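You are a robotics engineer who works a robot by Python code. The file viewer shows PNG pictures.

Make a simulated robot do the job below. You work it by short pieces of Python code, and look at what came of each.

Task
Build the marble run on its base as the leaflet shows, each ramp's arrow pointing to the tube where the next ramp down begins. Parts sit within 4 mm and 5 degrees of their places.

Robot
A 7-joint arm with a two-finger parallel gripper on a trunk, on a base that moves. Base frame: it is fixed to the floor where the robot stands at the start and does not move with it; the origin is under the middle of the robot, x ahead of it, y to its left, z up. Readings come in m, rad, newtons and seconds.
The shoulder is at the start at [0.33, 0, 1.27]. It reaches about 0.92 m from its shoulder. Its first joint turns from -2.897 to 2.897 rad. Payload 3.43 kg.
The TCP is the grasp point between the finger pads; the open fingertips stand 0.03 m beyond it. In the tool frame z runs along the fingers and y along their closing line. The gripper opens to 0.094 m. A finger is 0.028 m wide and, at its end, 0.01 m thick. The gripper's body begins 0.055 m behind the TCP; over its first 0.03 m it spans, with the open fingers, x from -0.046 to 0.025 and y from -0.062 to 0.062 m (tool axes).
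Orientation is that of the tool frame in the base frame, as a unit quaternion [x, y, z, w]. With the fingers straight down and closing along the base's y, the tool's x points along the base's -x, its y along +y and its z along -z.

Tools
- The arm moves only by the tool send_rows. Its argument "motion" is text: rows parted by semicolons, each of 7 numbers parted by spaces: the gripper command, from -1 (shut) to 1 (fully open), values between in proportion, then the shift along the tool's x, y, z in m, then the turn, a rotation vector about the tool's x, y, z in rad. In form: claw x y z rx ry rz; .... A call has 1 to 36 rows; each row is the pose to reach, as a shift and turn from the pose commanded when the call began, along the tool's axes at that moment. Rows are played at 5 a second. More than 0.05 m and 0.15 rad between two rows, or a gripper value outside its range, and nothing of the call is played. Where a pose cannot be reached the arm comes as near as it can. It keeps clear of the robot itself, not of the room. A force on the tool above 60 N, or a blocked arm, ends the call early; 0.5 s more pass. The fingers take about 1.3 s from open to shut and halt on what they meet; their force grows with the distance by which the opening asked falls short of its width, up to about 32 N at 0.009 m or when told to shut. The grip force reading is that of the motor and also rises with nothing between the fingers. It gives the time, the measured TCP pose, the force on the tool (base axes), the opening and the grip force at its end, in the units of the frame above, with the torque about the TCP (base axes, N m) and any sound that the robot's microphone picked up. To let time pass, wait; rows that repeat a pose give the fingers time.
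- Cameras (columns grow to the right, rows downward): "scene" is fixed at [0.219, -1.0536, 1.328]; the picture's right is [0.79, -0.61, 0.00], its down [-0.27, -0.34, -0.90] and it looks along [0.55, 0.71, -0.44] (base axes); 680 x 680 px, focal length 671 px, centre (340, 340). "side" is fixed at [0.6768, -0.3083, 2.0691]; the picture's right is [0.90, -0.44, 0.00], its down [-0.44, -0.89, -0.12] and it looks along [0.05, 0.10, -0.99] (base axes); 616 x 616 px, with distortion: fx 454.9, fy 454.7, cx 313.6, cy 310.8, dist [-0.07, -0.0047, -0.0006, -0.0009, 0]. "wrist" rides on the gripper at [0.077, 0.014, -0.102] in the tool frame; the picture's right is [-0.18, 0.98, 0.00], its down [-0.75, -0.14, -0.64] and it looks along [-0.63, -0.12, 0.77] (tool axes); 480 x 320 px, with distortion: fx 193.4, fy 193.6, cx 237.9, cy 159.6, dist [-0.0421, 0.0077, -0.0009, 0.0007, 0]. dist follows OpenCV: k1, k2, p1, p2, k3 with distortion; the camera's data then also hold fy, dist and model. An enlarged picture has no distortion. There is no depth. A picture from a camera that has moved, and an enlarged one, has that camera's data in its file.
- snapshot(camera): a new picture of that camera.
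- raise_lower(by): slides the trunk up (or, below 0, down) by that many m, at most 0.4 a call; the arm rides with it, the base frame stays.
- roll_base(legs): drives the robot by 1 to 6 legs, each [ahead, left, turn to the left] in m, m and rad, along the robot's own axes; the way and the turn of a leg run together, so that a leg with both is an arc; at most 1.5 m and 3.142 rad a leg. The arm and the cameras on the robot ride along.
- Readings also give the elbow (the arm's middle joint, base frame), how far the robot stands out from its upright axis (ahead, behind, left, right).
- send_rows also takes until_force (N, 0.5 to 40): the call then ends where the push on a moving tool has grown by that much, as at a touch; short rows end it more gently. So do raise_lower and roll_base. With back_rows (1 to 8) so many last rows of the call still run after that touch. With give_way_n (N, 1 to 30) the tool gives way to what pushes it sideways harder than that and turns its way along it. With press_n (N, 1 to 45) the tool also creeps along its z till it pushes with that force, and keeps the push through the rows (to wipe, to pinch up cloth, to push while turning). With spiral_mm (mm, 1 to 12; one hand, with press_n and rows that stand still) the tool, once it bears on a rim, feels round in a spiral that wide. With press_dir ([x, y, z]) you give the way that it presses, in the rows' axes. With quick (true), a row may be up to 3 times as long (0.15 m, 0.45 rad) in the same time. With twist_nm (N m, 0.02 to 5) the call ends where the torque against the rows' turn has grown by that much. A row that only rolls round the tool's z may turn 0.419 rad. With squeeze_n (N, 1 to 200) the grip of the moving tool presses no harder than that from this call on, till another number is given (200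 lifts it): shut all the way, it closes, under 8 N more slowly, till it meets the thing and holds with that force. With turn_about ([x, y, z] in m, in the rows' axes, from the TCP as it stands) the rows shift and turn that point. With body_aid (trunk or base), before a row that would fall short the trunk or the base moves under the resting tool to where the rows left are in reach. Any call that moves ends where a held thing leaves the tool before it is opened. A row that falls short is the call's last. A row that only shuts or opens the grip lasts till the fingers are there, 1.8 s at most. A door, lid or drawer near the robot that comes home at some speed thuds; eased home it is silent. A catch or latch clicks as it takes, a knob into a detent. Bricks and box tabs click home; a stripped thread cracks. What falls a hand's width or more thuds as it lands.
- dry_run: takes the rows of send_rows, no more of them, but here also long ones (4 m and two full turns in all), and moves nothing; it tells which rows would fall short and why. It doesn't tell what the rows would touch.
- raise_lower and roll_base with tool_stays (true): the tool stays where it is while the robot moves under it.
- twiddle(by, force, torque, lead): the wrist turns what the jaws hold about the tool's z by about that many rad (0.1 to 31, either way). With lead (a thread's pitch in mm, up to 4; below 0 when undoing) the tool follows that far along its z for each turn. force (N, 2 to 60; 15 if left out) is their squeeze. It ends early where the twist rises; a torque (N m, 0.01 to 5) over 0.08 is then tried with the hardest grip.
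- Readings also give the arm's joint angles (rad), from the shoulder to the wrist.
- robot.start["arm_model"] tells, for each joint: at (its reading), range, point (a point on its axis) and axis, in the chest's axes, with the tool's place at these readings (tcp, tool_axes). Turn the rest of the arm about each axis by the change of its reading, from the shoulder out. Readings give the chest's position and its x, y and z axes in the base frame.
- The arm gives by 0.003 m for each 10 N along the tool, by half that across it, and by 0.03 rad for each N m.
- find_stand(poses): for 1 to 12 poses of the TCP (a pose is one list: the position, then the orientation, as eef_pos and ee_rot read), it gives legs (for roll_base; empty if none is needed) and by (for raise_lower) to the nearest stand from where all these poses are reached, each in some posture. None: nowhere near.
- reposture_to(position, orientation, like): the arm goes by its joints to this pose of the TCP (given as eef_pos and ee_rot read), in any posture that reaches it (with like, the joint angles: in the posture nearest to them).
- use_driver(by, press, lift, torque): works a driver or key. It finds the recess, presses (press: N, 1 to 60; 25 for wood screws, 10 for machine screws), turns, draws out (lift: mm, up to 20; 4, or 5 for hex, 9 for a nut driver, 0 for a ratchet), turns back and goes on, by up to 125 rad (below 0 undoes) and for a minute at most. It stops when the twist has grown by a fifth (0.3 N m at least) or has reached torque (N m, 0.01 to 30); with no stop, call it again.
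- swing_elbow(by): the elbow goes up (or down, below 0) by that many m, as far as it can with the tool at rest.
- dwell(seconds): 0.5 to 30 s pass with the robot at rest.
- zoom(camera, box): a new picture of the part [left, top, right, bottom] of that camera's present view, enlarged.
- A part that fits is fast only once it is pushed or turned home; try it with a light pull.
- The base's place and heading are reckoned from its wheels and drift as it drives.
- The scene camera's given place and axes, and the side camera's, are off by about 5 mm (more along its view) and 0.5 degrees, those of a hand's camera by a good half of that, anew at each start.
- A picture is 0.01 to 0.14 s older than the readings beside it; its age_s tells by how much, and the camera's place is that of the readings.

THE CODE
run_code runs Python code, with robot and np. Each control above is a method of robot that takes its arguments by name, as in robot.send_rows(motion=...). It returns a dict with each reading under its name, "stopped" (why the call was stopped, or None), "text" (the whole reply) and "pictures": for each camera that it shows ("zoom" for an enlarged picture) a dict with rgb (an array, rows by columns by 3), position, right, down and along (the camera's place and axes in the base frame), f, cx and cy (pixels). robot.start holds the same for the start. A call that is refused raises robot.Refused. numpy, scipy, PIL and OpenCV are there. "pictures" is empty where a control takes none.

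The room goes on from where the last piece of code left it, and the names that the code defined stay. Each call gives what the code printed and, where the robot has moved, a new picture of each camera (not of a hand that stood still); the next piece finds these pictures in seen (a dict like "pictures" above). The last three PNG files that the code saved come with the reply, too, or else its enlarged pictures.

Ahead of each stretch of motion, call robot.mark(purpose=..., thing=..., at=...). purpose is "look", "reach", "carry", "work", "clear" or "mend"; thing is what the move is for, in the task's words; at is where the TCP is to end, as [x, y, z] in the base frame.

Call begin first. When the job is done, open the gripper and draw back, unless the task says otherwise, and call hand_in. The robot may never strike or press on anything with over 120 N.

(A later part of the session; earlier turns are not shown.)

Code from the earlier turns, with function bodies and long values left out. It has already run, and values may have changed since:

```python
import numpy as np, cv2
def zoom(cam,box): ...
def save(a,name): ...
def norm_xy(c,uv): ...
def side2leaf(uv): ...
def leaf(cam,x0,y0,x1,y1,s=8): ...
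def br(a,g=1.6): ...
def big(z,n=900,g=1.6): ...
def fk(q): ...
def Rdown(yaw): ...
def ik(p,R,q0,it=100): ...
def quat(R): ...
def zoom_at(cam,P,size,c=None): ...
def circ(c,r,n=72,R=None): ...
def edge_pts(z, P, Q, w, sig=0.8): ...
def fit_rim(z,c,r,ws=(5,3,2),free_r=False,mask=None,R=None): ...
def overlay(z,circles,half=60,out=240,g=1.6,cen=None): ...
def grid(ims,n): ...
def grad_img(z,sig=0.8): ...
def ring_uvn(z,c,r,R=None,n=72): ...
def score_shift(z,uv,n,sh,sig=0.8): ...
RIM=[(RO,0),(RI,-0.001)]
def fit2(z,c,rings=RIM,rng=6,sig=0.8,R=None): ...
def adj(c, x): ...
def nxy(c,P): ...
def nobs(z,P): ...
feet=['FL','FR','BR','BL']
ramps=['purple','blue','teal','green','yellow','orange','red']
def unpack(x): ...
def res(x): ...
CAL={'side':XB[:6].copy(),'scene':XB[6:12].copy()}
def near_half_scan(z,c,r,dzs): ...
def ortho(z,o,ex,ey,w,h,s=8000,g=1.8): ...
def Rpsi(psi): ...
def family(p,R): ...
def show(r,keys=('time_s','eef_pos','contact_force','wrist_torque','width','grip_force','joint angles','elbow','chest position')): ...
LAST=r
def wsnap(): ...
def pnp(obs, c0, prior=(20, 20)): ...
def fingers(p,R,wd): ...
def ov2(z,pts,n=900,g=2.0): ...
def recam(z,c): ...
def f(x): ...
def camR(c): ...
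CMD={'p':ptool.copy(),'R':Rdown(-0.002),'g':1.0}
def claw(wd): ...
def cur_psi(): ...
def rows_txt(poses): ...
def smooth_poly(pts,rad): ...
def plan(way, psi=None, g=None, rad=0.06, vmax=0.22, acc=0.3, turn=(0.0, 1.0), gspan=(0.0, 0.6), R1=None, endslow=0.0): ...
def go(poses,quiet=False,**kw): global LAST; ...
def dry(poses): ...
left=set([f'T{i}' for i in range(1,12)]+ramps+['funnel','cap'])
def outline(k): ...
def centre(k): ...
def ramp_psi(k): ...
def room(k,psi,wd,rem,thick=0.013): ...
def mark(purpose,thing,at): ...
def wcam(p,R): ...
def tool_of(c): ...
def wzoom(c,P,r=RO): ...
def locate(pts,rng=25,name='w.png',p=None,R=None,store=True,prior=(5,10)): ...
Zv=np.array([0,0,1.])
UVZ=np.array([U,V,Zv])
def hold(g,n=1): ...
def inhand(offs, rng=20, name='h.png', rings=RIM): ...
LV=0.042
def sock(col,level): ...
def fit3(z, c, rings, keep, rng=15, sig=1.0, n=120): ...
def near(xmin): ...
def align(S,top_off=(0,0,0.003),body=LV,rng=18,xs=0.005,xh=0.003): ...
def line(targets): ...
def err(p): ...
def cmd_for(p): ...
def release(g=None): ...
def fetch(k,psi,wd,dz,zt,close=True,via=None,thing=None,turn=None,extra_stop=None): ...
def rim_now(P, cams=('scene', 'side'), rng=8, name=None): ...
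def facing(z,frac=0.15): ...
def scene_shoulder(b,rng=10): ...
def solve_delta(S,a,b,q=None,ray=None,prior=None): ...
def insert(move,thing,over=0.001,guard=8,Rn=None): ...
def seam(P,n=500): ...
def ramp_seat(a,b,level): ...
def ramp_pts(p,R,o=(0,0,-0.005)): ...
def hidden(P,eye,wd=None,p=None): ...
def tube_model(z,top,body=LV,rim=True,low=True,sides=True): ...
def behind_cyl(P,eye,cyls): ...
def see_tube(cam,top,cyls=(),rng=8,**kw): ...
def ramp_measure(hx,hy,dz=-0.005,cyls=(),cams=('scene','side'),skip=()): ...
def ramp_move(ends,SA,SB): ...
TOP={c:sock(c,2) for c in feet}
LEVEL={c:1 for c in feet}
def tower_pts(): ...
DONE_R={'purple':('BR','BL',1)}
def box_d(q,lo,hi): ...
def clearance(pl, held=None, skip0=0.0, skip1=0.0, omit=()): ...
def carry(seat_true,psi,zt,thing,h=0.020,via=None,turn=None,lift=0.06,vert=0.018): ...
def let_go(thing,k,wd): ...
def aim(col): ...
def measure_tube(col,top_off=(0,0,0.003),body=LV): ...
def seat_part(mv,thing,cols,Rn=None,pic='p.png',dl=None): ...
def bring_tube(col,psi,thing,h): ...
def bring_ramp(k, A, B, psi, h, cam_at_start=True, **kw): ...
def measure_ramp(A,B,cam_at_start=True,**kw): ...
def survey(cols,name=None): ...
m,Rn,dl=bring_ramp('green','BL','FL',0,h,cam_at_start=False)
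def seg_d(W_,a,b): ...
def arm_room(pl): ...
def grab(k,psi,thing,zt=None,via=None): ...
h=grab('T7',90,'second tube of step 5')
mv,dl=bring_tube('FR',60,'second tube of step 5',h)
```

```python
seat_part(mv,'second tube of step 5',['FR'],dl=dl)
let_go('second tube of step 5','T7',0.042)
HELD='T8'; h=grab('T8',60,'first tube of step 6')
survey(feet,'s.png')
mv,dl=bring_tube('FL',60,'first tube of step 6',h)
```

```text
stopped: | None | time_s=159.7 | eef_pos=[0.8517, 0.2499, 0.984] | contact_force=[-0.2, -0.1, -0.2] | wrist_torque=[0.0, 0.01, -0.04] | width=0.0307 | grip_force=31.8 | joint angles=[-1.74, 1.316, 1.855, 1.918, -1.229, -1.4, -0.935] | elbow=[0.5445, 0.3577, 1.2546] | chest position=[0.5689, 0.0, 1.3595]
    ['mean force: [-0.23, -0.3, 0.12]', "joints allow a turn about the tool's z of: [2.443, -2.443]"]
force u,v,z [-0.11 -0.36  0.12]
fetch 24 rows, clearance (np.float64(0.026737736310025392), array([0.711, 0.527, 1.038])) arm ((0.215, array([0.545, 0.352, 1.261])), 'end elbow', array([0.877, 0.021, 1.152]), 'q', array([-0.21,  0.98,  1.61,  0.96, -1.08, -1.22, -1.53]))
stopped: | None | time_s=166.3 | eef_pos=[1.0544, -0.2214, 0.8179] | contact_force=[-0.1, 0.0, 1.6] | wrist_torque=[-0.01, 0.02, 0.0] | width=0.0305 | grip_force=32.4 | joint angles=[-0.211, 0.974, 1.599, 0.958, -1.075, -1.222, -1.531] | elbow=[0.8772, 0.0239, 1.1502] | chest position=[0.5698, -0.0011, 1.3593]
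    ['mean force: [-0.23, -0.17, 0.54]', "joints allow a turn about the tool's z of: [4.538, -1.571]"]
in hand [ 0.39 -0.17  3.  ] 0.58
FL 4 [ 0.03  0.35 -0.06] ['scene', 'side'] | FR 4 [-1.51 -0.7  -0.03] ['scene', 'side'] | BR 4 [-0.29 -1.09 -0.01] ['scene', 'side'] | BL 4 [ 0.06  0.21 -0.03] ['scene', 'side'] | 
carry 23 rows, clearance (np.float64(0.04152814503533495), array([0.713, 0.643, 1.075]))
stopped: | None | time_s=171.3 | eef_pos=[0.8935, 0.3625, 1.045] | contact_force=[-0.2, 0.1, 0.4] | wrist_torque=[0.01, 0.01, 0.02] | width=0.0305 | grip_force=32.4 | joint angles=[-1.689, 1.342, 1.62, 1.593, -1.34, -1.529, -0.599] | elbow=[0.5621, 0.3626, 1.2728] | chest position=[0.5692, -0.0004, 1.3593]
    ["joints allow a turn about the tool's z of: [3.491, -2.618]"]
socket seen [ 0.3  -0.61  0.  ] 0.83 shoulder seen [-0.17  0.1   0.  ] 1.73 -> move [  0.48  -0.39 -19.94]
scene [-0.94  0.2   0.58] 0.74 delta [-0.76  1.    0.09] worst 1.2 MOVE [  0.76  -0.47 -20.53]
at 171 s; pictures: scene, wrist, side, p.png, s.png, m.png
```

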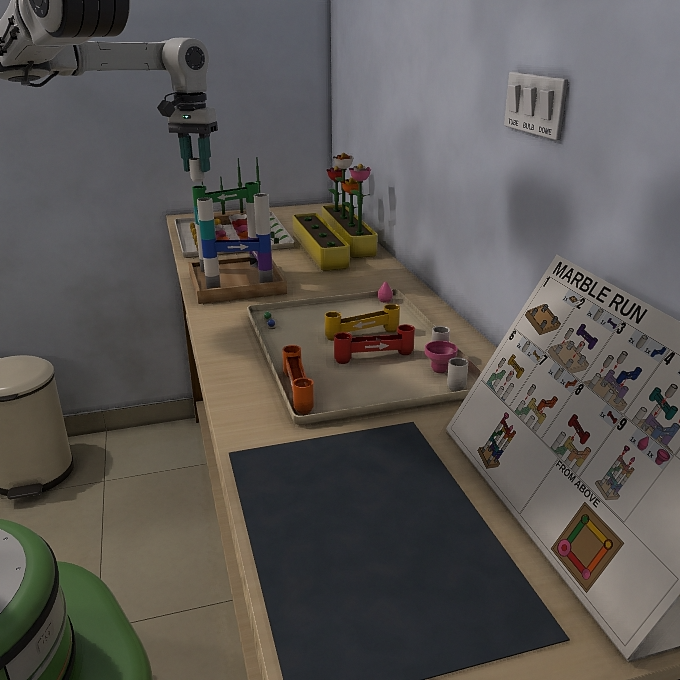

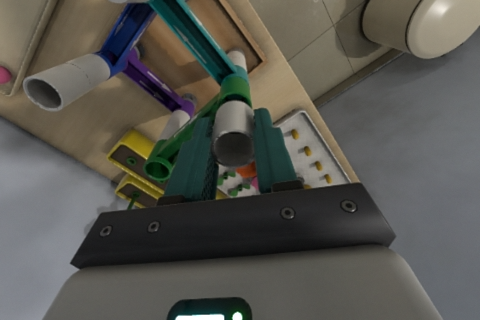

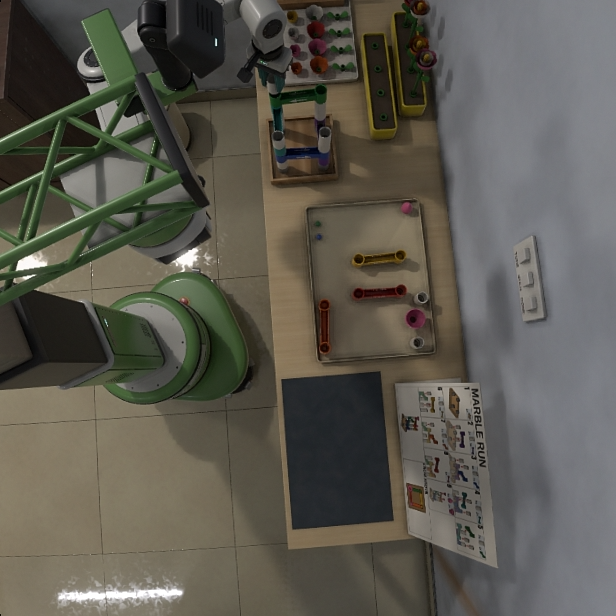

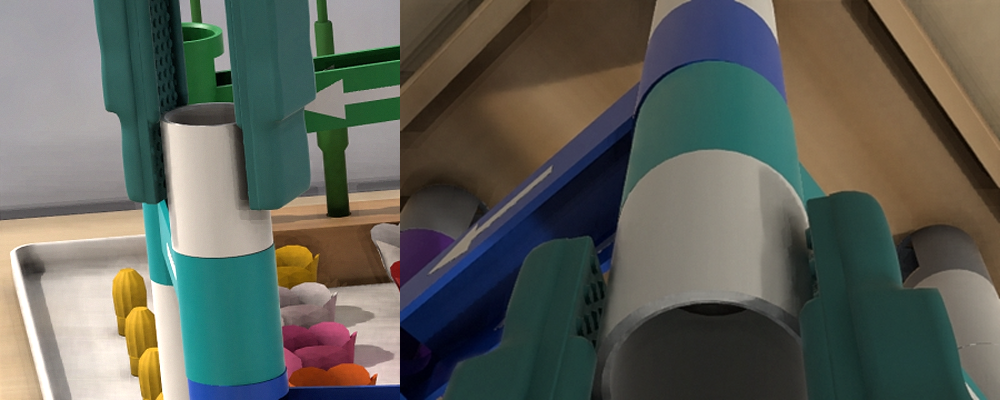

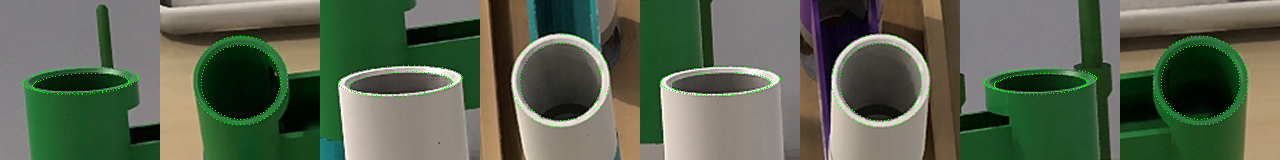

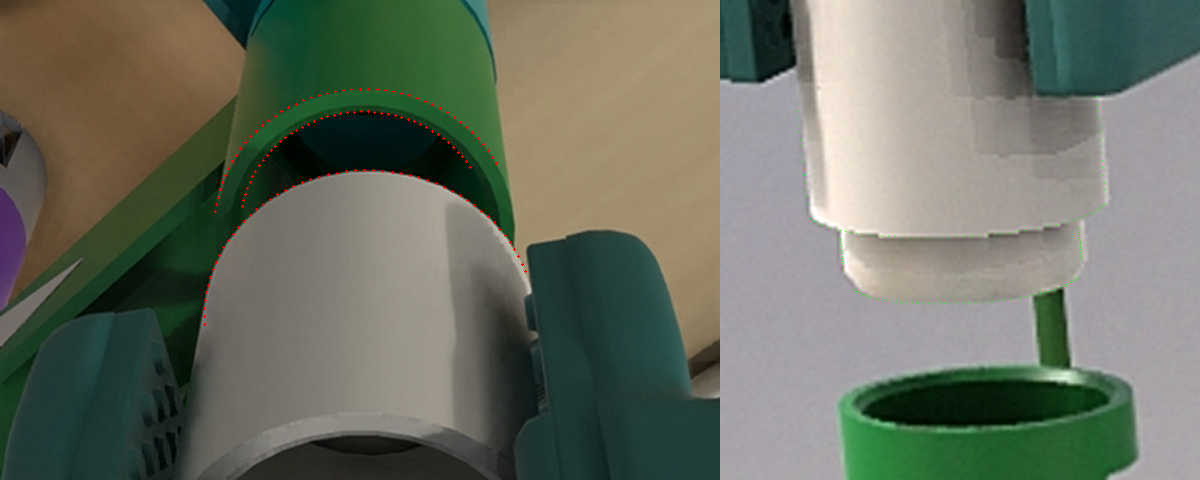

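```python
def aim(col):
    N=sock(col,LEVEL[col]+1); d=(N-TOP[col])*[1,1,0]; n=np.linalg.norm(d)
    return TOP[col]+d*min(1,0.00045/max(n,1e-9))
seat_part(mv,'first tube of step 6',['FL'],dl=dl)
let_go('first tube of step 6','T8',0.042)
HELD='T10'; h=grab('T10',60,'second tube of step 6')
survey(feet)
mv,dl=bring_tube('FR',30,'second tube of step 6',h)
```

```text
stopped: | None | time_s=173.3 | eef_pos=[0.8946, 0.3618, 1.0251] | contact_force=[-0.7, 1.2, 0.9] | wrist_torque=[-0.02, 0.01, 0.0] | width=0.0305 | grip_force=31.8 | joint angles=[-1.688, 1.309, 1.639, 1.576, -1.309, -1.506, -0.592] | elbow=[0.5628, 0.3601, 1.2616] | chest position=[0.5692, -0.0005, 1.3593]
    ['mean force: [-0.05, 0.16, 0.89]', "joints allow a turn about the tool's z of: [3.491, -2.618]"]
force u,v,z [-0.1   0.13  0.89]
fetch 27 rows, clearance (np.float64(0.019705733095886954), array([0.712, 0.646, 1.073])) arm ((0.214, array([0.565, 0.353, 1.264])), 'end elbow', array([ 0.876, -0.02 ,  1.148]), 'q', array([-0.08,  0.96,  1.54,  0.92, -1.05, -1.24, -1.6 ]))
stopped: | None | time_s=180.6 | eef_pos=[1.0383, -0.2749, 0.8172] | contact_force=[-0.1, -0.1, 0.2] | wrist_torque=[-0.01, -0.03, 0.02] | width=0.0304 | grip_force=31.6 | joint angles=[-0.077, 0.955, 1.525, 0.908, -1.04, -1.237, -1.59] | elbow=[0.8756, -0.0141, 1.1494] | chest position=[0.5694, -0.0007, 1.3602]
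    ['mean force: [0.05, -0.2, 0.1]', "joints allow a turn about the tool's z of: [4.538, -1.571]"]
in hand [ 0.2  -0.58  3.  ] 0.46
FL 5 [ 0.31 -0.03 -0.01] ['scene', 'side'] | FR 4 [-1.51 -0.7  -0.01] ['scene', 'side'] | BR 4 [-0.34 -1.09 -0.01] ['scene', 'side'] | BL 4 [ 0.02  0.18 -0.05] ['scene', 'side'] | 
carry 22 rows, clearance (np.float64(0.041227643462428666), array([0.712, 0.523, 1.075]))
stopped: | None | time_s=185.6 | eef_pos=[0.8497, 0.2503, 1.045] | contact_force=[0.0, -0.7, -0.4] | wrist_torque=[0.02, 0.03, -0.02] | width=0.0304 | grip_force=32.2 | joint angles=[-1.761, 1.332, 1.7, 1.993, -1.302, -1.552, -0.412] | elbow=[0.538, 0.3623, 1.2645] | chest position=[0.5701, -0.0013, 1.3585]
    ["joints allow a turn about the tool's z of: [3.491, -2.793]"]
socket seen [ 0.01 -0.39  0.  ] 0.99 shoulder seen [-0.56  0.07  0.  ] 1.46 -> move [  0.18  -0.7  -20.04]
scene [-1.13  0.4   1.3 ] 1.22 delta [-1.03  1.06  1.25] worst 1.4 MOVE [  1.36  -0.3  -21.45]
at 186 s; pictures: scene, wrist, side, p.png, m.png
```

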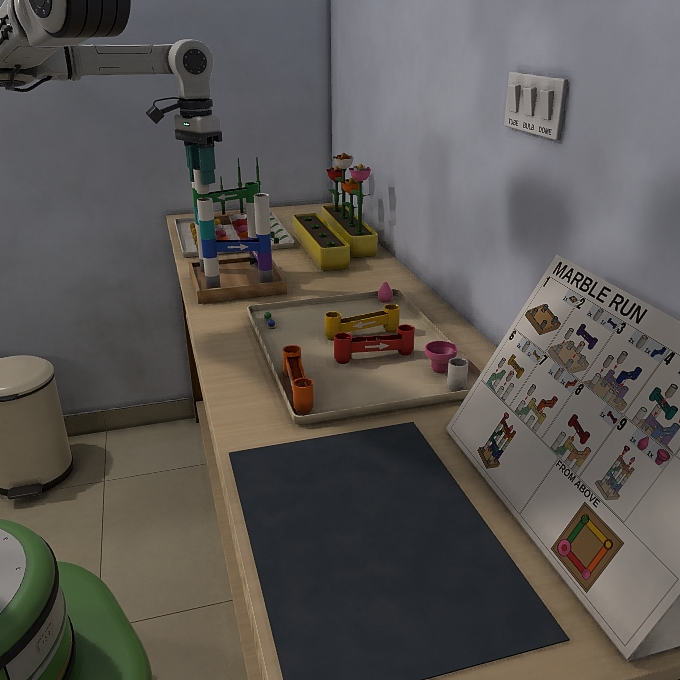

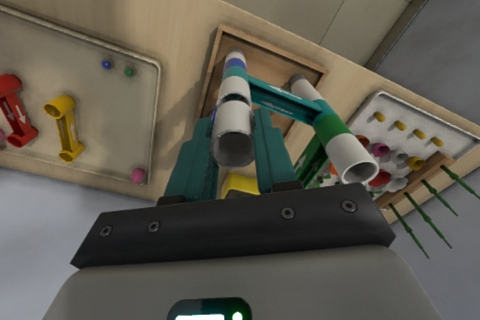

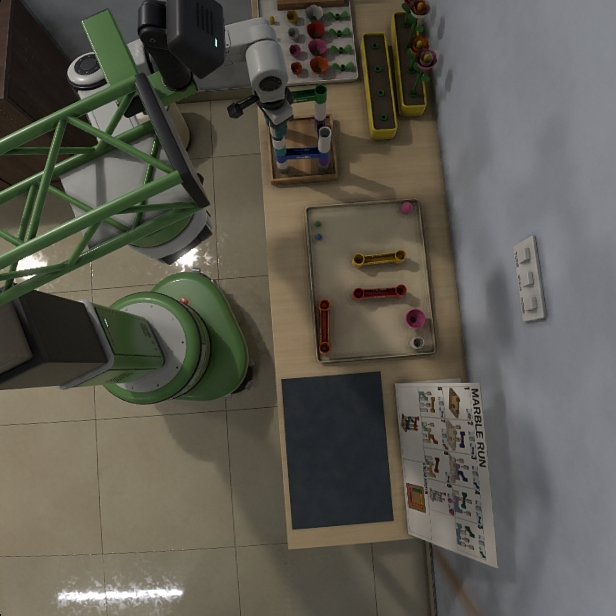

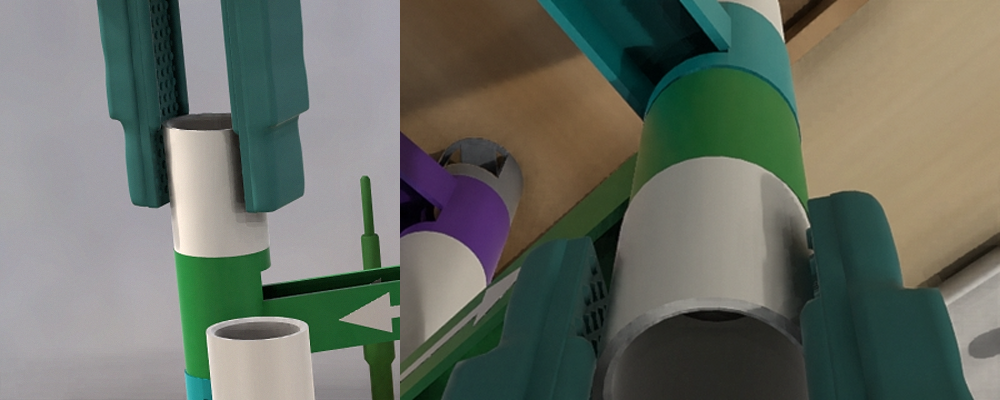

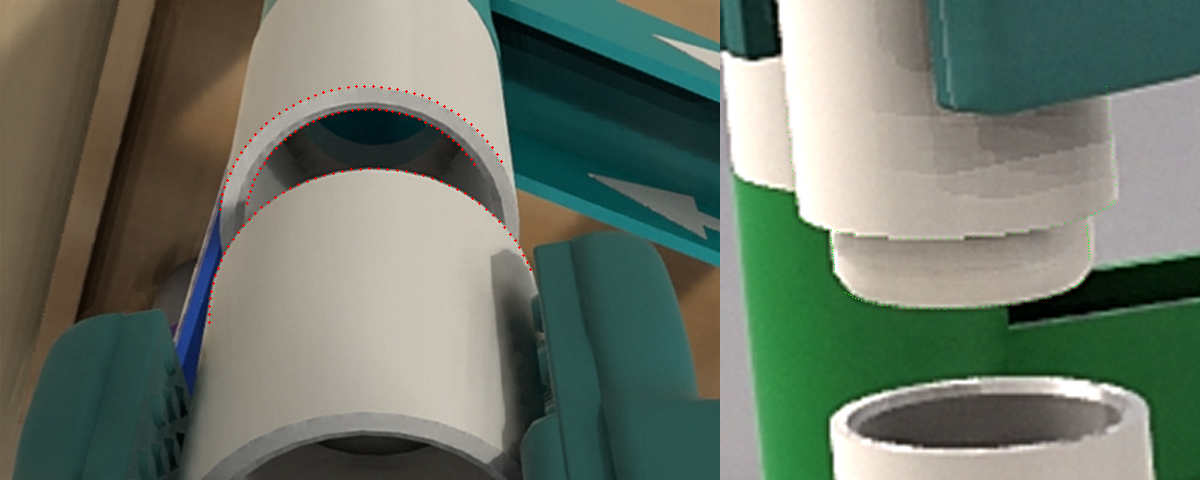

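```python
seat_part(mv,'second tube of step 6',['FR'],dl=dl)
let_go('second tube of step 6','T10',0.042)
HELD='yellow'; h=grab('yellow',ramp_psi('yellow')+180,'yellow ramp')
survey(feet)
def bring_ramp(k,A,B,psi,h,cam_at_start=True,up=0.065,**kw):
    cen_off=np.array([h[0]-0.06,h[1],0])
    seat=(aim(A)+aim(B))/2+Zv*(LV-0.005)-Rpsi(psi)@cen_off
    pl,sc=carry(seat,psi,seat[2]+up,k+' ramp',lift=0.058,**kw)
    cl=clearance(pl,'ramp',0.004,0.004,omit=(k,)); ar=arm_room(pl); print('carry',len(pl),'rows, clearance',cl,'arm',ar); assert cl[0]>0.015 and len(pl)<=36 and ar[0][0]>0.12
    r=go(pl); assert r['stopped'] is None
    return measure_ramp(A,B,cam_at_start)
m,Rn,dl=bring_ramp('yellow','BR','BL',-90,h,cam_at_start=False)
```

```text
stopped: | None | time_s=187.6 | eef_pos=[0.8503, 0.2492, 1.0235] | contact_force=[-0.2, 0.2, 1.7] | wrist_torque=[0.0, 0.01, -0.01] | width=0.0304 | grip_force=32.5 | joint angles=[-1.759, 1.3, 1.735, 1.974, -1.258, -1.529, -0.407] | elbow=[0.5424, 0.3565, 1.253] | chest position=[0.5701, -0.0013, 1.3585]
    ['mean force: [0.29, 0.71, 1.46]', "joints allow a turn about the tool's z of: [3.491, -2.793]"]
force u,v,z [0.02 0.77 1.46]
fetch 22 rows, clearance (np.float64(0.024931529739329314), array([0.717, 0.519, 1.078])) arm ((0.14, array([0.826, 0.142, 1.134])), 'end elbow', array([0.826, 0.142, 1.134]), 'q', array([-0.65,  0.95,  1.83,  1.41, -0.97, -1.27, -0.59]))
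stopped: | None | time_s=193.7 | eef_pos=[0.9805, -0.1201, 0.8092] | contact_force=[-0.8, 0.1, 0.1] | wrist_torque=[-0.02, 0.02, 0.0] | width=0.0221 | grip_force=32.0 | joint angles=[-0.651, 0.937, 1.827, 1.405, -0.958, -1.267, -0.583] | elbow=[0.8244, 0.1481, 1.1342] | chest position=[0.5698, -0.0002, 1.3607]
    ['mean force: [-0.02, -0.04, 0.14]', "joints allow a turn about the tool's z of: [3.665, -2.967]"]
in hand [58.64 -0.28 -5.  ] 0.97
FL 5 [ 0.34 -0.04 -0.01] ['scene', 'side'] | FR 5 [-0.75 -0.65 -0.03] ['scene'] | BR 4 [-0.34 -1.09 -0.01] ['scene', 'side'] | BL 4 [-0.01  0.2  -0.05] ['scene', 'side'] | 
carry 19 rows, clearance (np.float64(0.04071706774265235), array([0.831, 0.583, 1.067])) arm ((0.141, array([0.825, 0.143, 1.137])), 'end elbow', array([0.672, 0.345, 1.301]), 'q', array([-1.39,  1.42,  1.73,  1.56, -1.42, -1.41,  1.74]))
stopped: | None | time_s=198.0 | eef_pos=[0.9849, 0.2642, 1.0363] | contact_force=[-0.7, 0.3, -1.4] | wrist_torque=[-0.01, -0.03, 0.0] | width=0.0221 | grip_force=32.0 | joint angles=[-1.396, 1.377, 1.686, 1.559, -1.375, -1.456, 1.749] | elbow=[0.6691, 0.3496, 1.2869] | chest position=[0.5709, 0.0, 1.3612]
    ["joints allow a turn about the tool's z of: [1.222, -4.887]"]
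in hand [58.64 -0.24 -5.  ] 1.06
end 0 scene n 103 score 1.19 [-0.32 -0.03 -0.44]
end 0 hidden
end 1 scene n 368 score 1.05 [-0.2  -0.03 -0.33]
end 1 side n 305 score 1.14 [-0.11 -0.07 -0.05]
fit: shift [-0.21  0.11 -0.4 ] yaw, pitch mrad [ 1.2 -0.7] worst 0.3
move [  0.29  -0.17 -19.67] yaw mrad -3.1
at 198 s; pictures: scene, wrist, side, p.png, m.png
```

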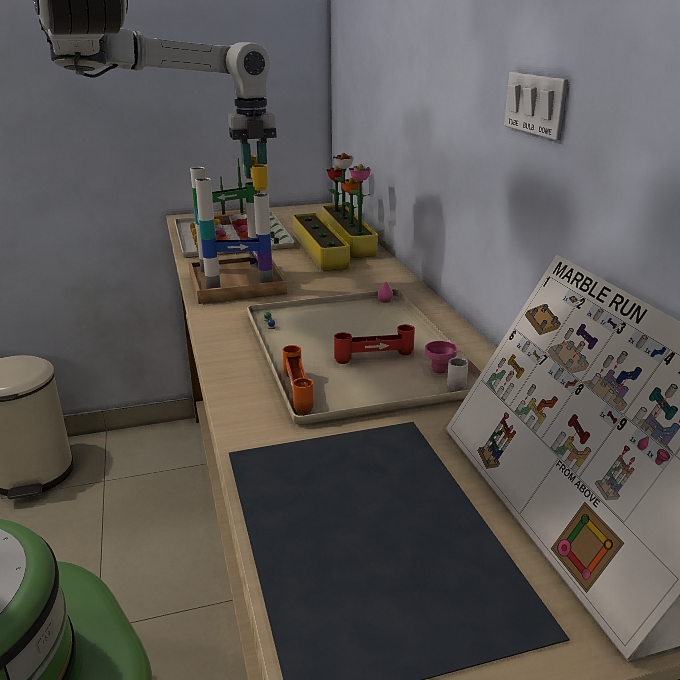

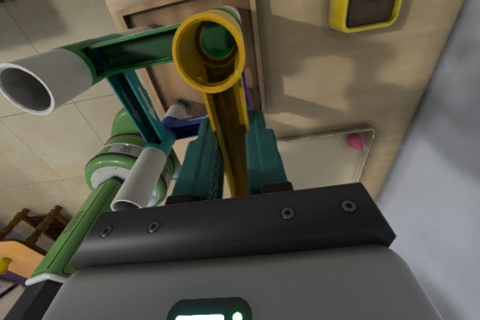

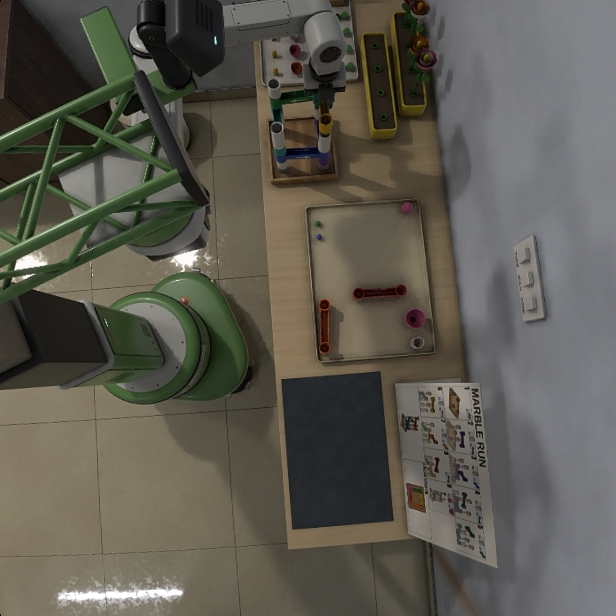

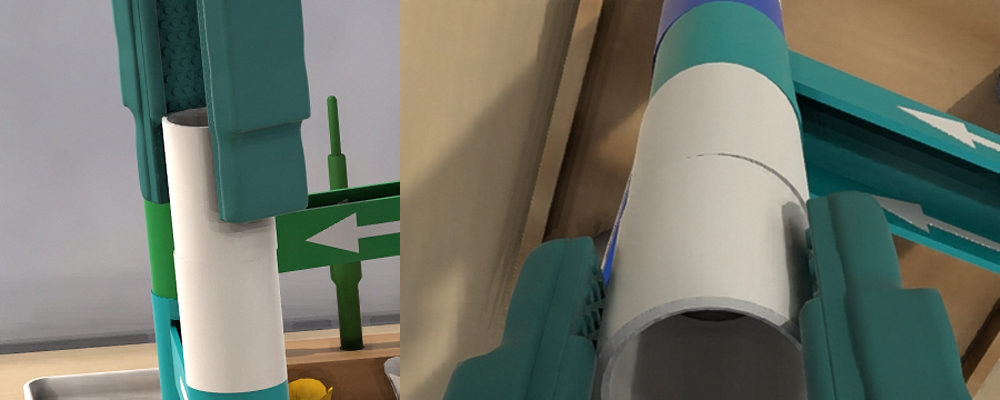

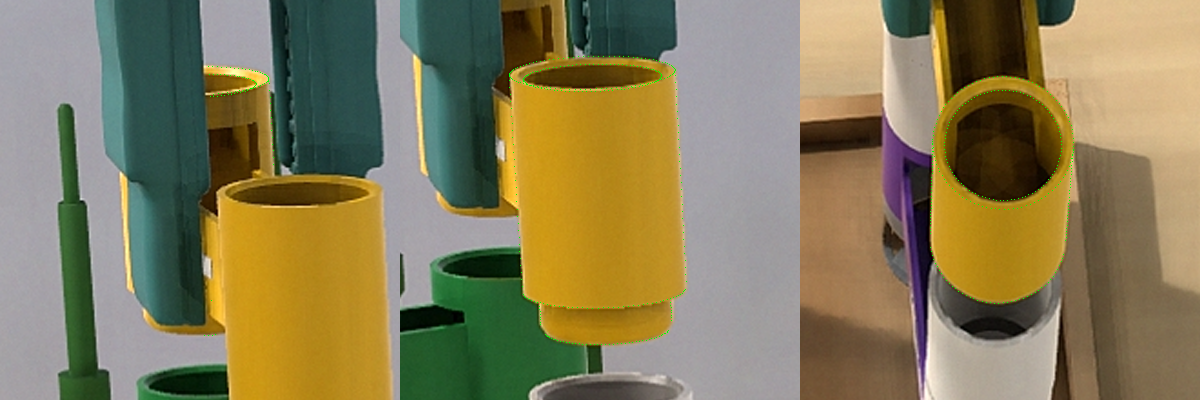

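```python
seat_part(m,'yellow ramp',['BR','BL'],Rn=Rn,dl=dl); DONE_R['yellow']=('BR','BL',5)
let_go('yellow ramp','yellow',0.036)
HELD='T11'; h=grab('T11',-90,'tube of step 7')
survey(feet)
def bring_tube(col,psi,thing,h):
    seat=aim(col)+Zv*(LV+0.003)-Rpsi(psi)@(h*[1,1,0])
    pl,sc=carry(seat,psi,seat[2]+0.065,thing)
    cl=clearance(pl,'tube',0.004,0.004,omit=(HELD,)); ar=arm_room(pl); print('carry',len(pl),'rows, clearance',cl,'arm',ar); assert cl[0]>0.015 and ar[0][0]>0.12
    r=go(pl); assert r['stopped'] is None
    return measure_tube(col,(h[0],h[1],0.003))
mv,dl=bring_tube('FL',-90,'tube of step 7',h)
```

```text
stopped: | None | time_s=199.9 | eef_pos=[0.9858, 0.2616, 1.0158] | contact_force=[0.3, 0.0, 0.1] | wrist_torque=[-0.05, 0.01, -0.02] | width=0.0221 | grip_force=32.0 | joint angles=[-1.393, 1.346, 1.703, 1.539, -1.347, -1.433, 1.756] | elbow=[0.672, 0.3455, 1.2751] | chest position=[0.5708, -0.0001, 1.3612]
    ['mean force: [0.32, 0.09, -0.04]', "joints allow a turn about the tool's z of: [1.222, -5.061]"]
force u,v,z [ 0.27  0.2  -0.04]
fetch 27 rows, clearance (np.float64(0.02469542116014577), array([0.837, 0.566, 1.077])) arm ((0.211, array([0.669, 0.342, 1.279])), 'end elbow', array([ 0.865, -0.106,  1.16 ]), 'q', array([ 0.2 ,  0.99,  1.58,  0.84, -1.13, -1.19,  0.81]))
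stopped: | None | time_s=207.4 | eef_pos=[0.9681, -0.3829, 0.8175] | contact_force=[0.0, 0.5, 2.4] | wrist_torque=[0.01, 0.0, -0.02] | width=0.0307 | grip_force=32.2 | joint angles=[0.201, 0.997, 1.576, 0.836, -1.124, -1.197, 0.806] | elbow=[0.8684, -0.0993, 1.1607] | chest position=[0.5694, -0.0009, 1.3601]
    ['mean force: [0.17, 0.13, 0.87]', "joints allow a turn about the tool's z of: [2.094, -4.014]"]
in hand [-0.68 -0.08  3.  ] 0.61
FL 5 [ 0.37 -0.09 -0.02] ['scene', 'side'] | FR 5 [-0.88 -1.18 -0.03] ['scene', 'side'] | BR 5 [ 0.19 -1.11 -0.03] ['scene', 'side'] | BL 5 [ 0.24 -1.05 -0.08] ['scene', 'side'] | 
carry 27 rows, clearance (np.float64(0.04136744762307774), array([0.713, 0.642, 1.117])) arm ((0.261, array([0.83 , 0.246, 1.284])), 'end elbow', array([0.564, 0.358, 1.284]), 'q', array([-1.68,  1.36,  1.53,  1.62, -1.36, -1.62,  2.01]))
stopped: | None | time_s=213.1 | eef_pos=[0.8955, 0.3627, 1.0865] | contact_force=[-0.6, -0.2, 0.0] | wrist_torque=[0.02, 0.01, -0.03] | width=0.0307 | grip_force=32.1 | joint angles=[-1.686, 1.372, 1.546, 1.621, -1.37, -1.606, 2.004] | elbow=[0.5664, 0.3654, 1.29] | chest position=[0.5694, -0.0006, 1.3602]
    ["joints allow a turn about the tool's z of: [0.873, -5.061]"]
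socket seen [-1.22  0.2   0.  ] 1.05 shoulder seen [-0.15 -0.31  0.  ] 1.33 -> move [ -0.58   0.36 -20.07]
scene [ 0.88 -0.11 -0.21] 0.68 delta [0.18 0.73 0.  ] worst 0.8 MOVE [ -0.83   0.53 -19.89]
at 213 s; pictures: scene, wrist, side, p.png, m.png
```

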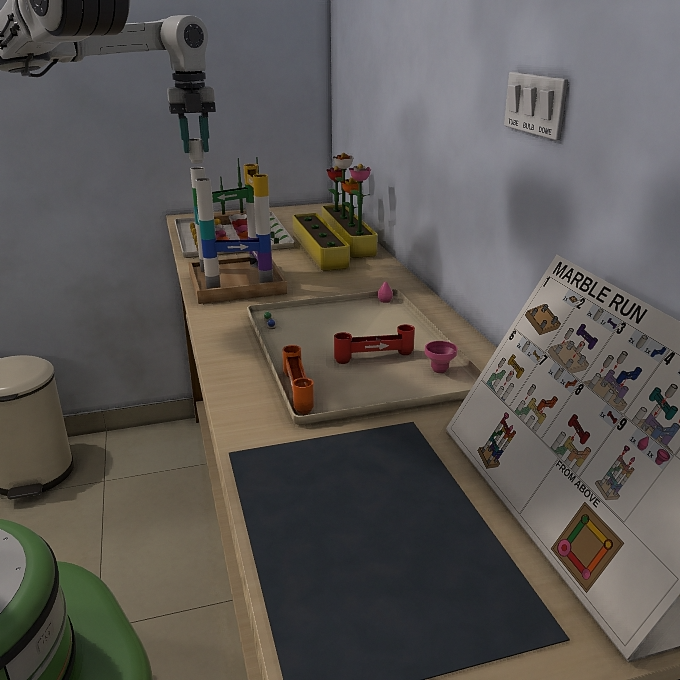

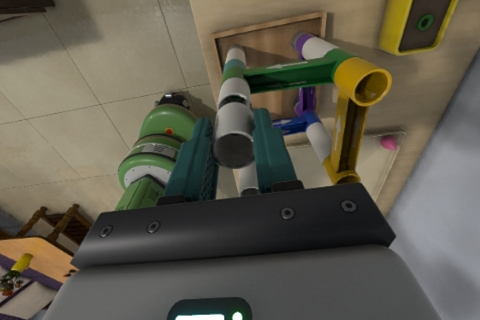

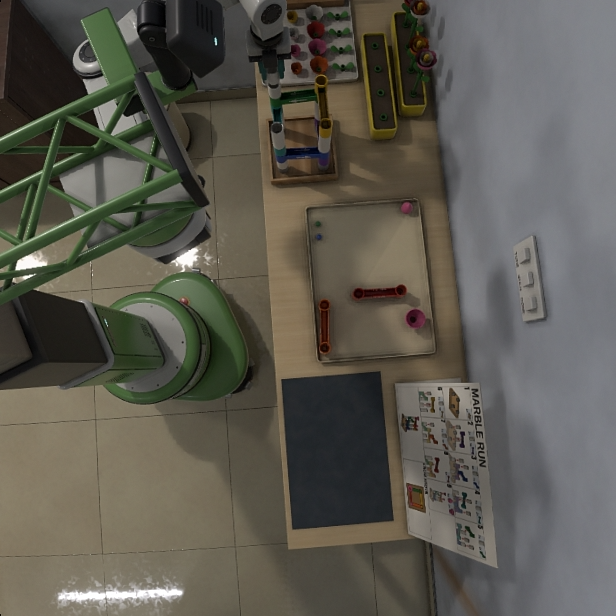

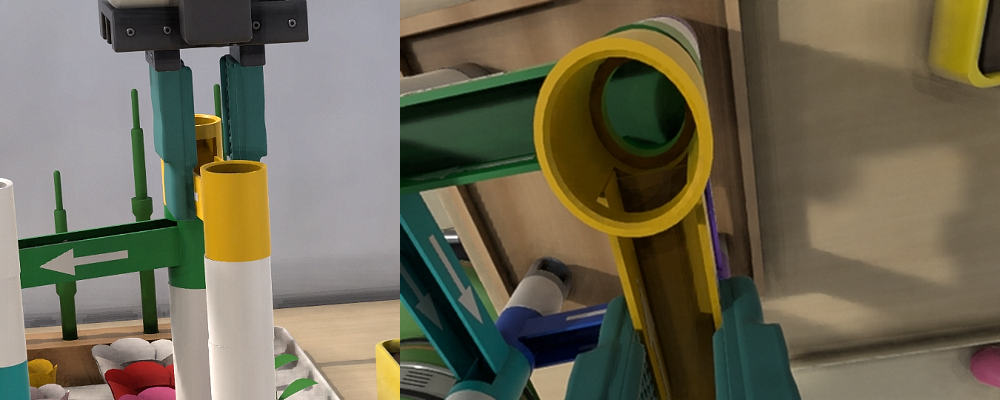

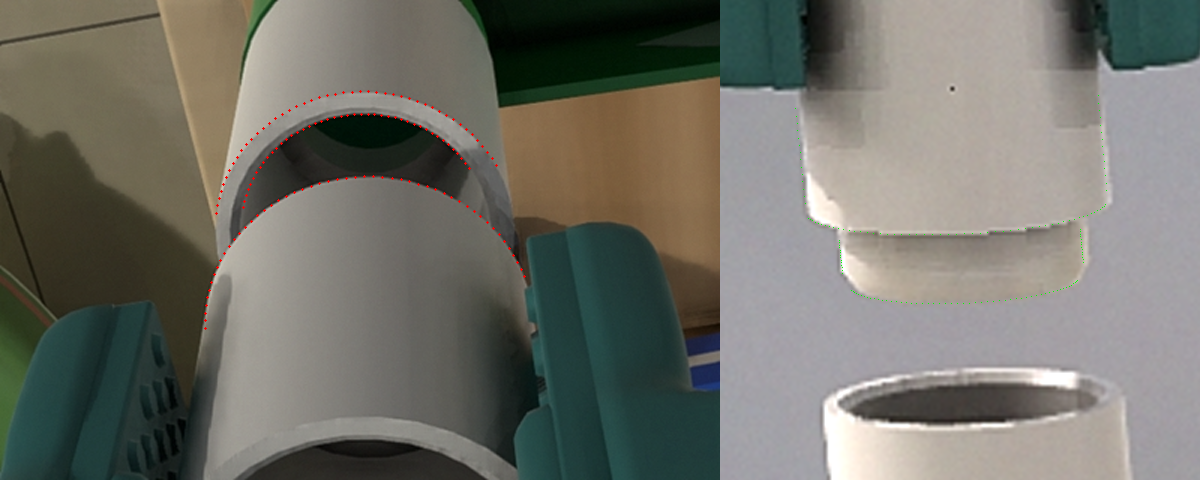

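```python
seat_part(mv,'tube of step 7',['FL'],dl=dl)
let_go('tube of step 7','T11',0.042)
def uvz(u,v,z): return UVZ.T@np.array([u,v,z])
def sim(pl,q=None,p0=None):
    q=np.array(LAST['joint angles']) if q is None else q; off=(CMD['p'] if p0 is None else p0)-fk(q)[0]; out=[]
    for g,p,R in pl:
        q,e=ik(p-off,R,q,30); out.append(q)
    Q=np.array(out); print('q min',np.round(Q.min(0),2),'max',np.round(Q.max(0),2),'step',np.round(np.abs(np.diff(Q,axis=0)).max(0),2))
    return Q
def fetch2(k,psi,wd,dz,zt,mid,zb=0.94,turn=None):
    gp=cmd_for(centre(k)+dz*Zv); a=CMD['p'].copy(); up=zt-a[2]; a[2]=zt; b=gp.copy(); b[2]=zb
    pl=plan([a]+mid+[b,gp],psi=psi,g=claw(wd),rad=[(max(up-0.042,0.005),0.08)]+[0.2]*len(mid)+[(0.10,zb-0.872)],turn=(0.042,-0.055) if turn is None else turn,gspan=(0.25,1),endslow=0.03)
    return pl+[pl[-1],(-1.0,gp,pl[-1][2])],gp
for mid in([],[uvz(0.84,0.33,1.13)],[uvz(0.88,0.33,1.13)]):
    pl,gp=fetch2('orange',ramp_psi('orange'),0.034,-0.005,CMD['p'][2]+0.072,mid,zb=1.0)
    print(len(pl),clearance(pl,None,0.004,0.004),arm_room(pl)); sim(pl)
```

```text
stopped: | None | time_s=215.1 | eef_pos=[0.8934, 0.3621, 1.0668] | contact_force=[-0.2, -1.0, 3.4] | wrist_torque=[0.02, 0.02, 0.0] | width=0.0307 | grip_force=31.9 | joint angles=[-1.691, 1.342, 1.567, 1.611, -1.34, -1.583, 2.014] | elbow=[0.565, 0.3624, 1.2771] | chest position=[0.5692, -0.0007, 1.3603]
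    ['mean force: [-0.39, -0.13, 3.73]', "joints allow a turn about the tool's z of: [0.873, -5.236]"]
force u,v,z [-0.32 -0.26  3.73]
27 (np.float64(0.026242627638839645), array([0.71 , 0.638, 1.121])) ((0.132, array([0.793, 0.192, 1.14 ])), 'end elbow', array([0.774, 0.093, 1.067]), 'q', array([-0.6 ,  0.7 ,  2.04,  1.85, -0.62, -1.5 ,  0.51]))
q min [-1.71  0.7   1.5   1.61 -1.43 -1.93  0.39] max [-0.56  1.41  2.04  2.44 -0.62 -1.5   2.01] step [0.15 0.07 0.07 0.13 0.08 0.09 0.14]
Traceback (most recent call last):
  File "code49", line 16, in <module>
    pl,gp=fetch2('orange',ramp_psi('orange'),0.034,-0.005,CMD['p'][2]+0.072,mid,zb=1.0)
          ~~~~~~^^^^^^^^^^^^^^^^^^^^^^^^^^^^^^^^^^^^^^^^^^^^^^^^^^^^^^^^^^^^^^^^^^^^^^^
  File "code49", line 13, in fetch2
    pl=plan([a]+mid+[b,gp],psi=psi,g=claw(wd),rad=[(max(up-0.042,0.005),0.08)]+[0.2]*len(mid)+[(0.10,zb-0.872)],turn=(0.042,-0.055) if turn is None else turn,gspan=(0.25,1),endslow=0.03)
  File "code18", line 26, in plan
    P,s=smooth_poly([CMD['p']]+list(way),rad); L=s[-1]
        ~~~~~~~~~~~^^^^^^^^^^^^^^^^^^^^^^^^^^
  File "code18", line 15, in smooth_poly
    a,b,c=pts[i-1:i+2]; ri=rad[i-1] if np.ndim(rad) else rad
                                       ~~~~~~~^^^^^
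ValueError: setting an array element with a sequence. The requested array has an inhomogeneous shape after 1 dimensions. The detected shape was (3,) + inhomogeneous part.
at 216 s; pictures: scene, wrist, side, p.png
```

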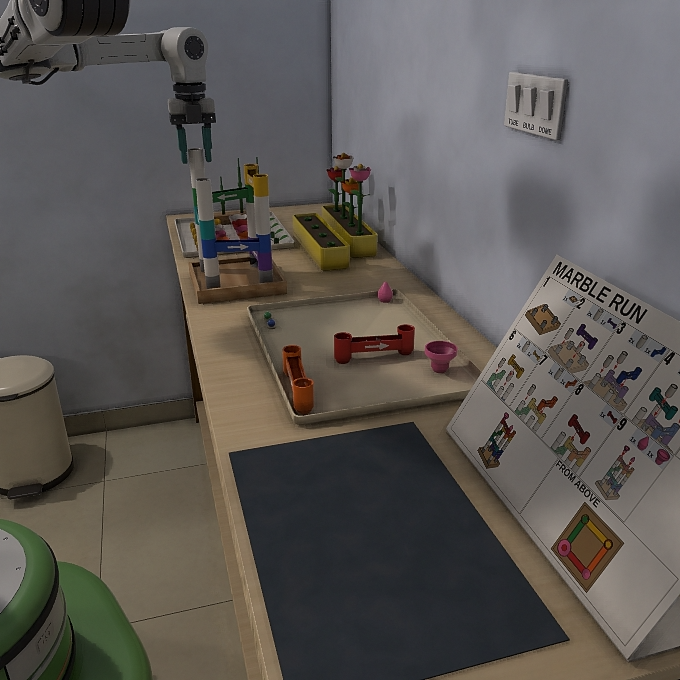

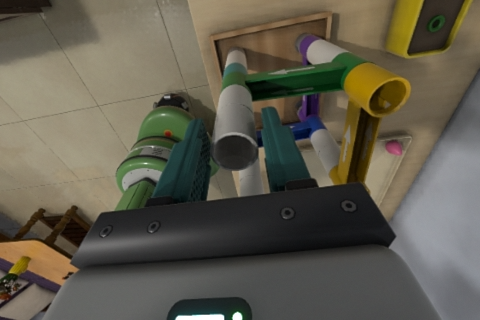

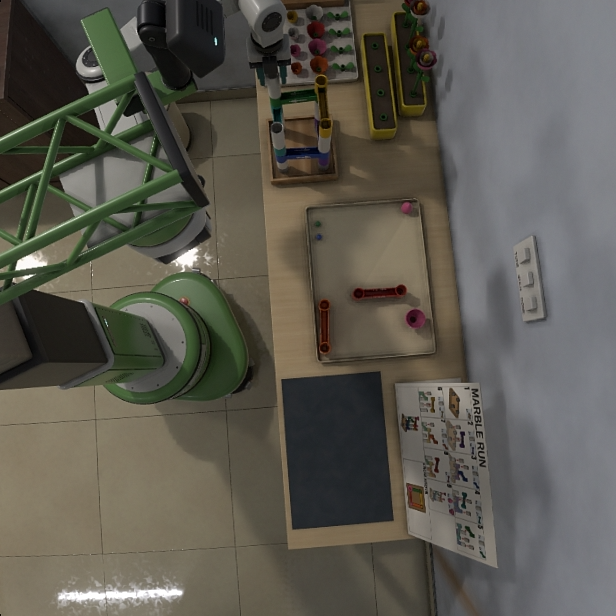

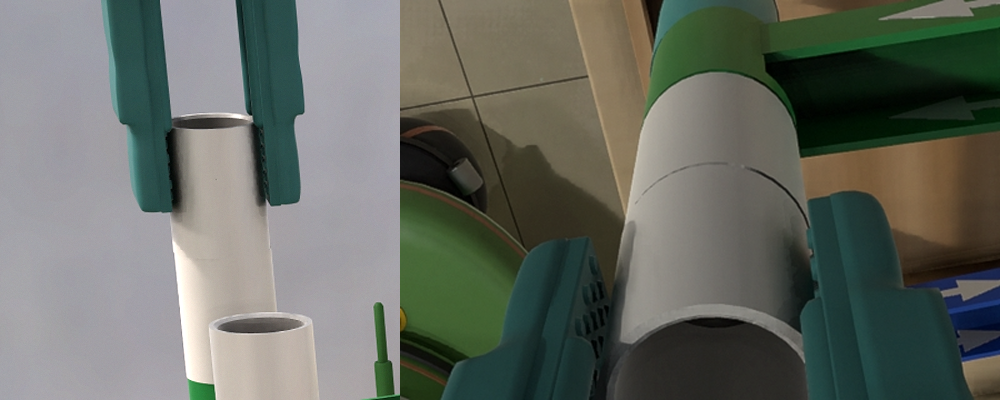

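```python
def smooth_poly(pts,rad):
    pts=[np.array(p,float) for p in pts]; out=[pts[0]]
    for i in range(1,len(pts)-1):
        a,b,c=pts[i-1:i+2]; ri=rad[i-1] if isinstance(rad,list) else rad
        ri=ri if isinstance(ri,tuple) else (ri,ri)
        la,lc=np.linalg.norm(a-b),np.linalg.norm(c-b)
        ra=min(ri[0],la*(1 if i==1 else .5)); rc=min(ri[1],lc*(1 if i==len(pts)-2 else .5))
        A=b+(a-b)/max(la,1e-9)*ra; Cc=b+(c-b)/max(lc,1e-9)*rc
        for t in np.linspace(0,1,25): out.append((1-t)**2*A+2*t*(1-t)*b+t*t*Cc)
    out.append(pts[-1]); out=np.array(out)
    s=np.r_[0,np.cumsum(np.linalg.norm(np.diff(out,axis=0),axis=1)+1e-9)]
    return out,s
def swing_sim(q,by):
    q=q.copy(); p,R,pts,_=fk(q); z1=pts[3][2]+by
    for _ in range(400):
        pp,RR,pts,axs=fk(q)
        if pts[3][2]>=z1: break
        J=np.vstack([np.cross(axs,pp-pts).T,axs.T]); n=np.linalg.svd(J)[2][-1]
        if fk(q+n*1e-3)[2][3][2]<pts[3][2]: n=-n
        q,_=ik(p,R,q+n*0.01)
    return q
import copy
def whole(by,midu):
    sv=(copy.deepcopy(CMD),dict(LEVEL),dict(DONE_R),LAST['joint angles'])
    q=np.array(LAST['joint angles']); q=swing_sim(q,by) if by else q
    try:
        for k,psi,dz,seat,psi2,cols in[('orange',-94.7,-.005,ramp_seat('FR','BR',6),0,['FR','BR']),('red',-.7,-.005,ramp_seat('FL','FR',7),-90,['FL','FR']),('funnel',-45,0.01,sock('FL',8)+0.046*Zv,-45,[]),('cap',-45,-.004,sock('FR',8)+0.032*Zv,-45,[])]:
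            zt=CMD['p'][2]+0.072
            for ph in(0,1):
                if ph==0: pl,gp=fetch2(k,psi,0.034,dz,zt,[uvz(midu,0.36,zt)] if k=='orange' and midu else [],zb=1.01)
                else:
                    a=CMD['p'].copy();a[2]=1.0+0.1*(k!='orange');b=seat+0.065*Zv
                    pl=plan([a,b,seat],psi=psi2,rad=[(0.1,0.1),(0.07,0.03)],turn=(0.07,-0.05))
                LAST['joint angles']=q; ar=arm_room(pl); print(k,ph,ar[0],end=' '); Q=sim(pl,q); q=Q[-1]
                CMD['p'],CMD['R']=pl[-1][1].copy(),pl[-1][2].copy()
            for c in cols: LEVEL[c]+=1
            if cols: DONE_R[k]=(cols[0],cols[1],LEVEL[cols[0]])
    finally:
        CMD.update(sv[0]);LEVEL.update(sv[1]);DONE_R.clear();DONE_R.update(sv[2]);LAST['joint angles']=sv[3]
for by,midu in[(0,0.85),(0.1,0.85),(0.16,0.85)]:
    print('swing',by); whole(by,midu)
```

```text
swing 0
orange 0 (0.17, array([0.821, 0.079, 1.101])) q min [-1.69  0.84  1.48  1.61 -1.45 -1.77  0.24] max [-0.44  1.42  2.08  2.32 -0.72 -1.39  2.01] step [0.12 0.06 0.07 0.1  0.09 0.07 0.13]
orange 1 (0.146, array([0.823, 0.174, 1.156])) q min [-1.59  0.85  1.43  1.85 -1.31 -1.85 -0.09] max [-0.45  1.24  2.07  2.4  -0.73 -1.41  0.35] step [0.14 0.03 0.08 0.1  0.06 0.1  0.1 ]
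red 0 (0.117, array([0.821, 0.195, 1.174])) q min [-1.59  0.77  1.42  1.45 -1.32 -1.85 -0.83] max [-0.5   1.24  1.67  2.1  -0.78 -1.41  0.09] step [0.12 0.05 0.05 0.09 0.06 0.08 0.12]
red 1 (0.141, array([0.834, 0.1  , 1.122])) q min [-1.73  0.78  1.4   1.47 -1.45 -1.88 -0.75] max [-0.47  1.37  1.67  2.17 -0.78 -1.43  1.85] step [0.13 0.06 0.05 0.08 0.08 0.07 0.23]
funnel 0 (0.112, array([0.849, 0.188, 1.211])) q min [-1.73  0.88  1.4   0.99 -1.44 -1.8   0.03] max [-0.01  1.38  1.5   2.1  -0.91 -1.31  1.85] step [0.12 0.04 0.05 0.12 0.05 0.08 0.17]
funnel 1 (0.123, array([0.835, 0.218, 1.229])) q min [-1.65  0.89  1.17  1.01 -1.4  -2.01 -0.11] max [-0.01  1.33  1.44  2.05 -0.92 -1.33  1.25] step [0.11 0.05 0.03 0.1  0.05 0.08 0.13]
cap 0 (0.081, array([0.846, 0.124, 1.149])) q min [-1.64  0.9   1.18  0.76 -1.35 -1.97  0.63] max [-0.49  1.34  1.37  1.72 -0.94 -1.24  1.25] step [0.1  0.04 0.04 0.1  0.04 0.08 0.1 ]
cap 1 (0.081, array([0.846, 0.128, 1.152])) q min [-1.71  0.91  1.22  0.79 -1.43 -2.01  0.54] max [-0.5   1.26  1.37  2.04 -0.94 -1.25  0.92] step [0.11 0.05 0.05 0.11 0.06 0.09 0.09]
swing 0.1
orange 0 (0.214, array([0.58 , 0.366, 1.382])) q min [-1.65  1.12  1.8   1.61 -1.72 -1.32 -0.02] max [-0.16  1.8   2.24  2.31 -0.91 -1.11  1.99] step [0.13 0.08 0.06 0.1  0.08 0.04 0.16]
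orange 1 (0.232, array([0.63 , 0.361, 1.381])) q min [-1.52  1.14  1.83  1.82 -1.63 -1.38 -0.33] max [-0.16  1.74  2.23  2.39 -0.92 -1.12  0.05] step [0.14 0.05 0.07 0.1  0.06 0.07 0.09]
red 0 (0.187, array([0.893, 0.061, 1.191])) q min [-1.52  1.14  1.82  1.4  -1.64 -1.29 -1.04] max [-0.3   1.75  2.07  2.09 -1.17 -1.05 -0.01] step [0.12 0.07 0.05 0.09 0.05 0.05 0.14]
red 1 (0.188, array([0.895, 0.063, 1.195])) q min [-1.71  1.15  1.71  1.42 -1.69 -1.38 -0.99] max [-0.31  1.75  2.06  2.16 -1.18 -1.06  1.82] step [0.13 0.07 0.05 0.09 0.07 0.05 0.24]
funnel 0 (0.212, array([0.557, 0.365, 1.389])) q min [-1.71  1.11  1.71  0.95 -1.69 -1.39 -0.08] max [ 0.04  1.75  1.87  2.1  -1.33 -1.08  1.82] step [0.13 0.07 0.05 0.12 0.05 0.05 0.18]
funnel 1 (0.251, array([0.563, 0.366, 1.375])) q min [-1.69  1.12  1.55  0.98 -1.7  -1.58 -0.2 ] max [ 0.03  1.69  1.87  2.05 -1.33 -1.09  1.2 ] step [0.12 0.06 0.04 0.1  0.04 0.06 0.13]
cap 0 (0.095, array([0.873, 0.104, 1.176])) q min [-1.69  1.07  1.55  0.72 -1.68 -1.58  0.53] max [-0.46  1.68  1.8   1.71 -1.36 -1.06  1.2 ] step [0.1  0.07 0.04 0.11 0.04 0.06 0.1 ]
cap 1 (0.095, array([0.873, 0.109, 1.18 ])) q min [-1.74  1.08  1.54  0.75 -1.66 -1.57  0.47] max [-0.48  1.66  1.8   2.04 -1.36 -1.08  0.85] step [0.12 0.07 0.05 0.12 0.05 0.06 0.09]
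swing 0.16
orange 0 (0.214, array([0.606, 0.356, 1.442])) q min [-1.58  1.3   2.03  1.62 -1.93 -1.07 -0.19] max [ 0.05  2.07  2.38  2.3  -1.01 -0.89  2.05] step [0.14 0.09 0.05 0.09 0.08 0.04 0.19]
orange 1 (0.232, array([0.678, 0.331, 1.476])) q min [-1.39  1.31  2.14  1.81 -1.88 -1.07 -0.47] max [ 0.05  2.07  2.38  2.38 -1.01 -0.83  0.06] step [0.13 0.07 0.06 0.1  0.09 0.04 0.08]
red 0 (0.211, array([0.675, 0.33 , 1.481])) q min [-1.39  1.37  2.14  1.39 -1.89 -0.9  -1.1 ] max [-0.1   2.07  2.38  2.09 -1.47 -0.74  0.07] step [0.12 0.09 0.05 0.09 0.05 0.03 0.16]
red 1 (0.246, array([0.583, 0.354, 1.457])) q min [-1.66  1.38  1.92  1.4  -1.87 -1.13 -1.08] max [-0.11  2.04  2.38  2.17 -1.47 -0.75  1.86] step [0.14 0.09 0.06 0.09 0.06 0.04 0.25]
funnel 0 (0.212, array([0.581, 0.353, 1.462])) q min [-1.66  1.25  1.92  0.95 -1.87 -1.13 -0.09] max [ 0.12  2.    2.17  2.1  -1.64 -0.9   1.86] step [0.13 0.08 0.05 0.13 0.05 0.04 0.19]
funnel 1 (0.252, array([0.578, 0.354, 1.457])) q min [-1.66  1.27  1.81  0.97 -1.93 -1.29 -0.17] max [ 0.11  2.    2.17  2.06 -1.64 -0.91  1.26] step [0.13 0.08 0.04 0.11 0.04 0.04 0.13]
cap 0 (0.116, array([0.889, 0.099, 1.203])) q min [-1.66  1.18  1.83  0.72 -1.93 -1.3   0.54] max [-0.41  1.94  2.12  1.72 -1.68 -0.93  1.26] step [0.1  0.08 0.04 0.11 0.04 0.04 0.1 ]
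cap 1 (0.119, array([0.89 , 0.103, 1.208])) q min [-1.7   1.2   1.79  0.75 -1.87 -1.21  0.5 ] max [-0.42  1.98  2.12  2.04 -1.68 -0.94  0.91] step [0.13 0.08 0.05 0.12 0.06 0.05 0.09]
at 216 s; pictures: none, as the robot has not moved
```

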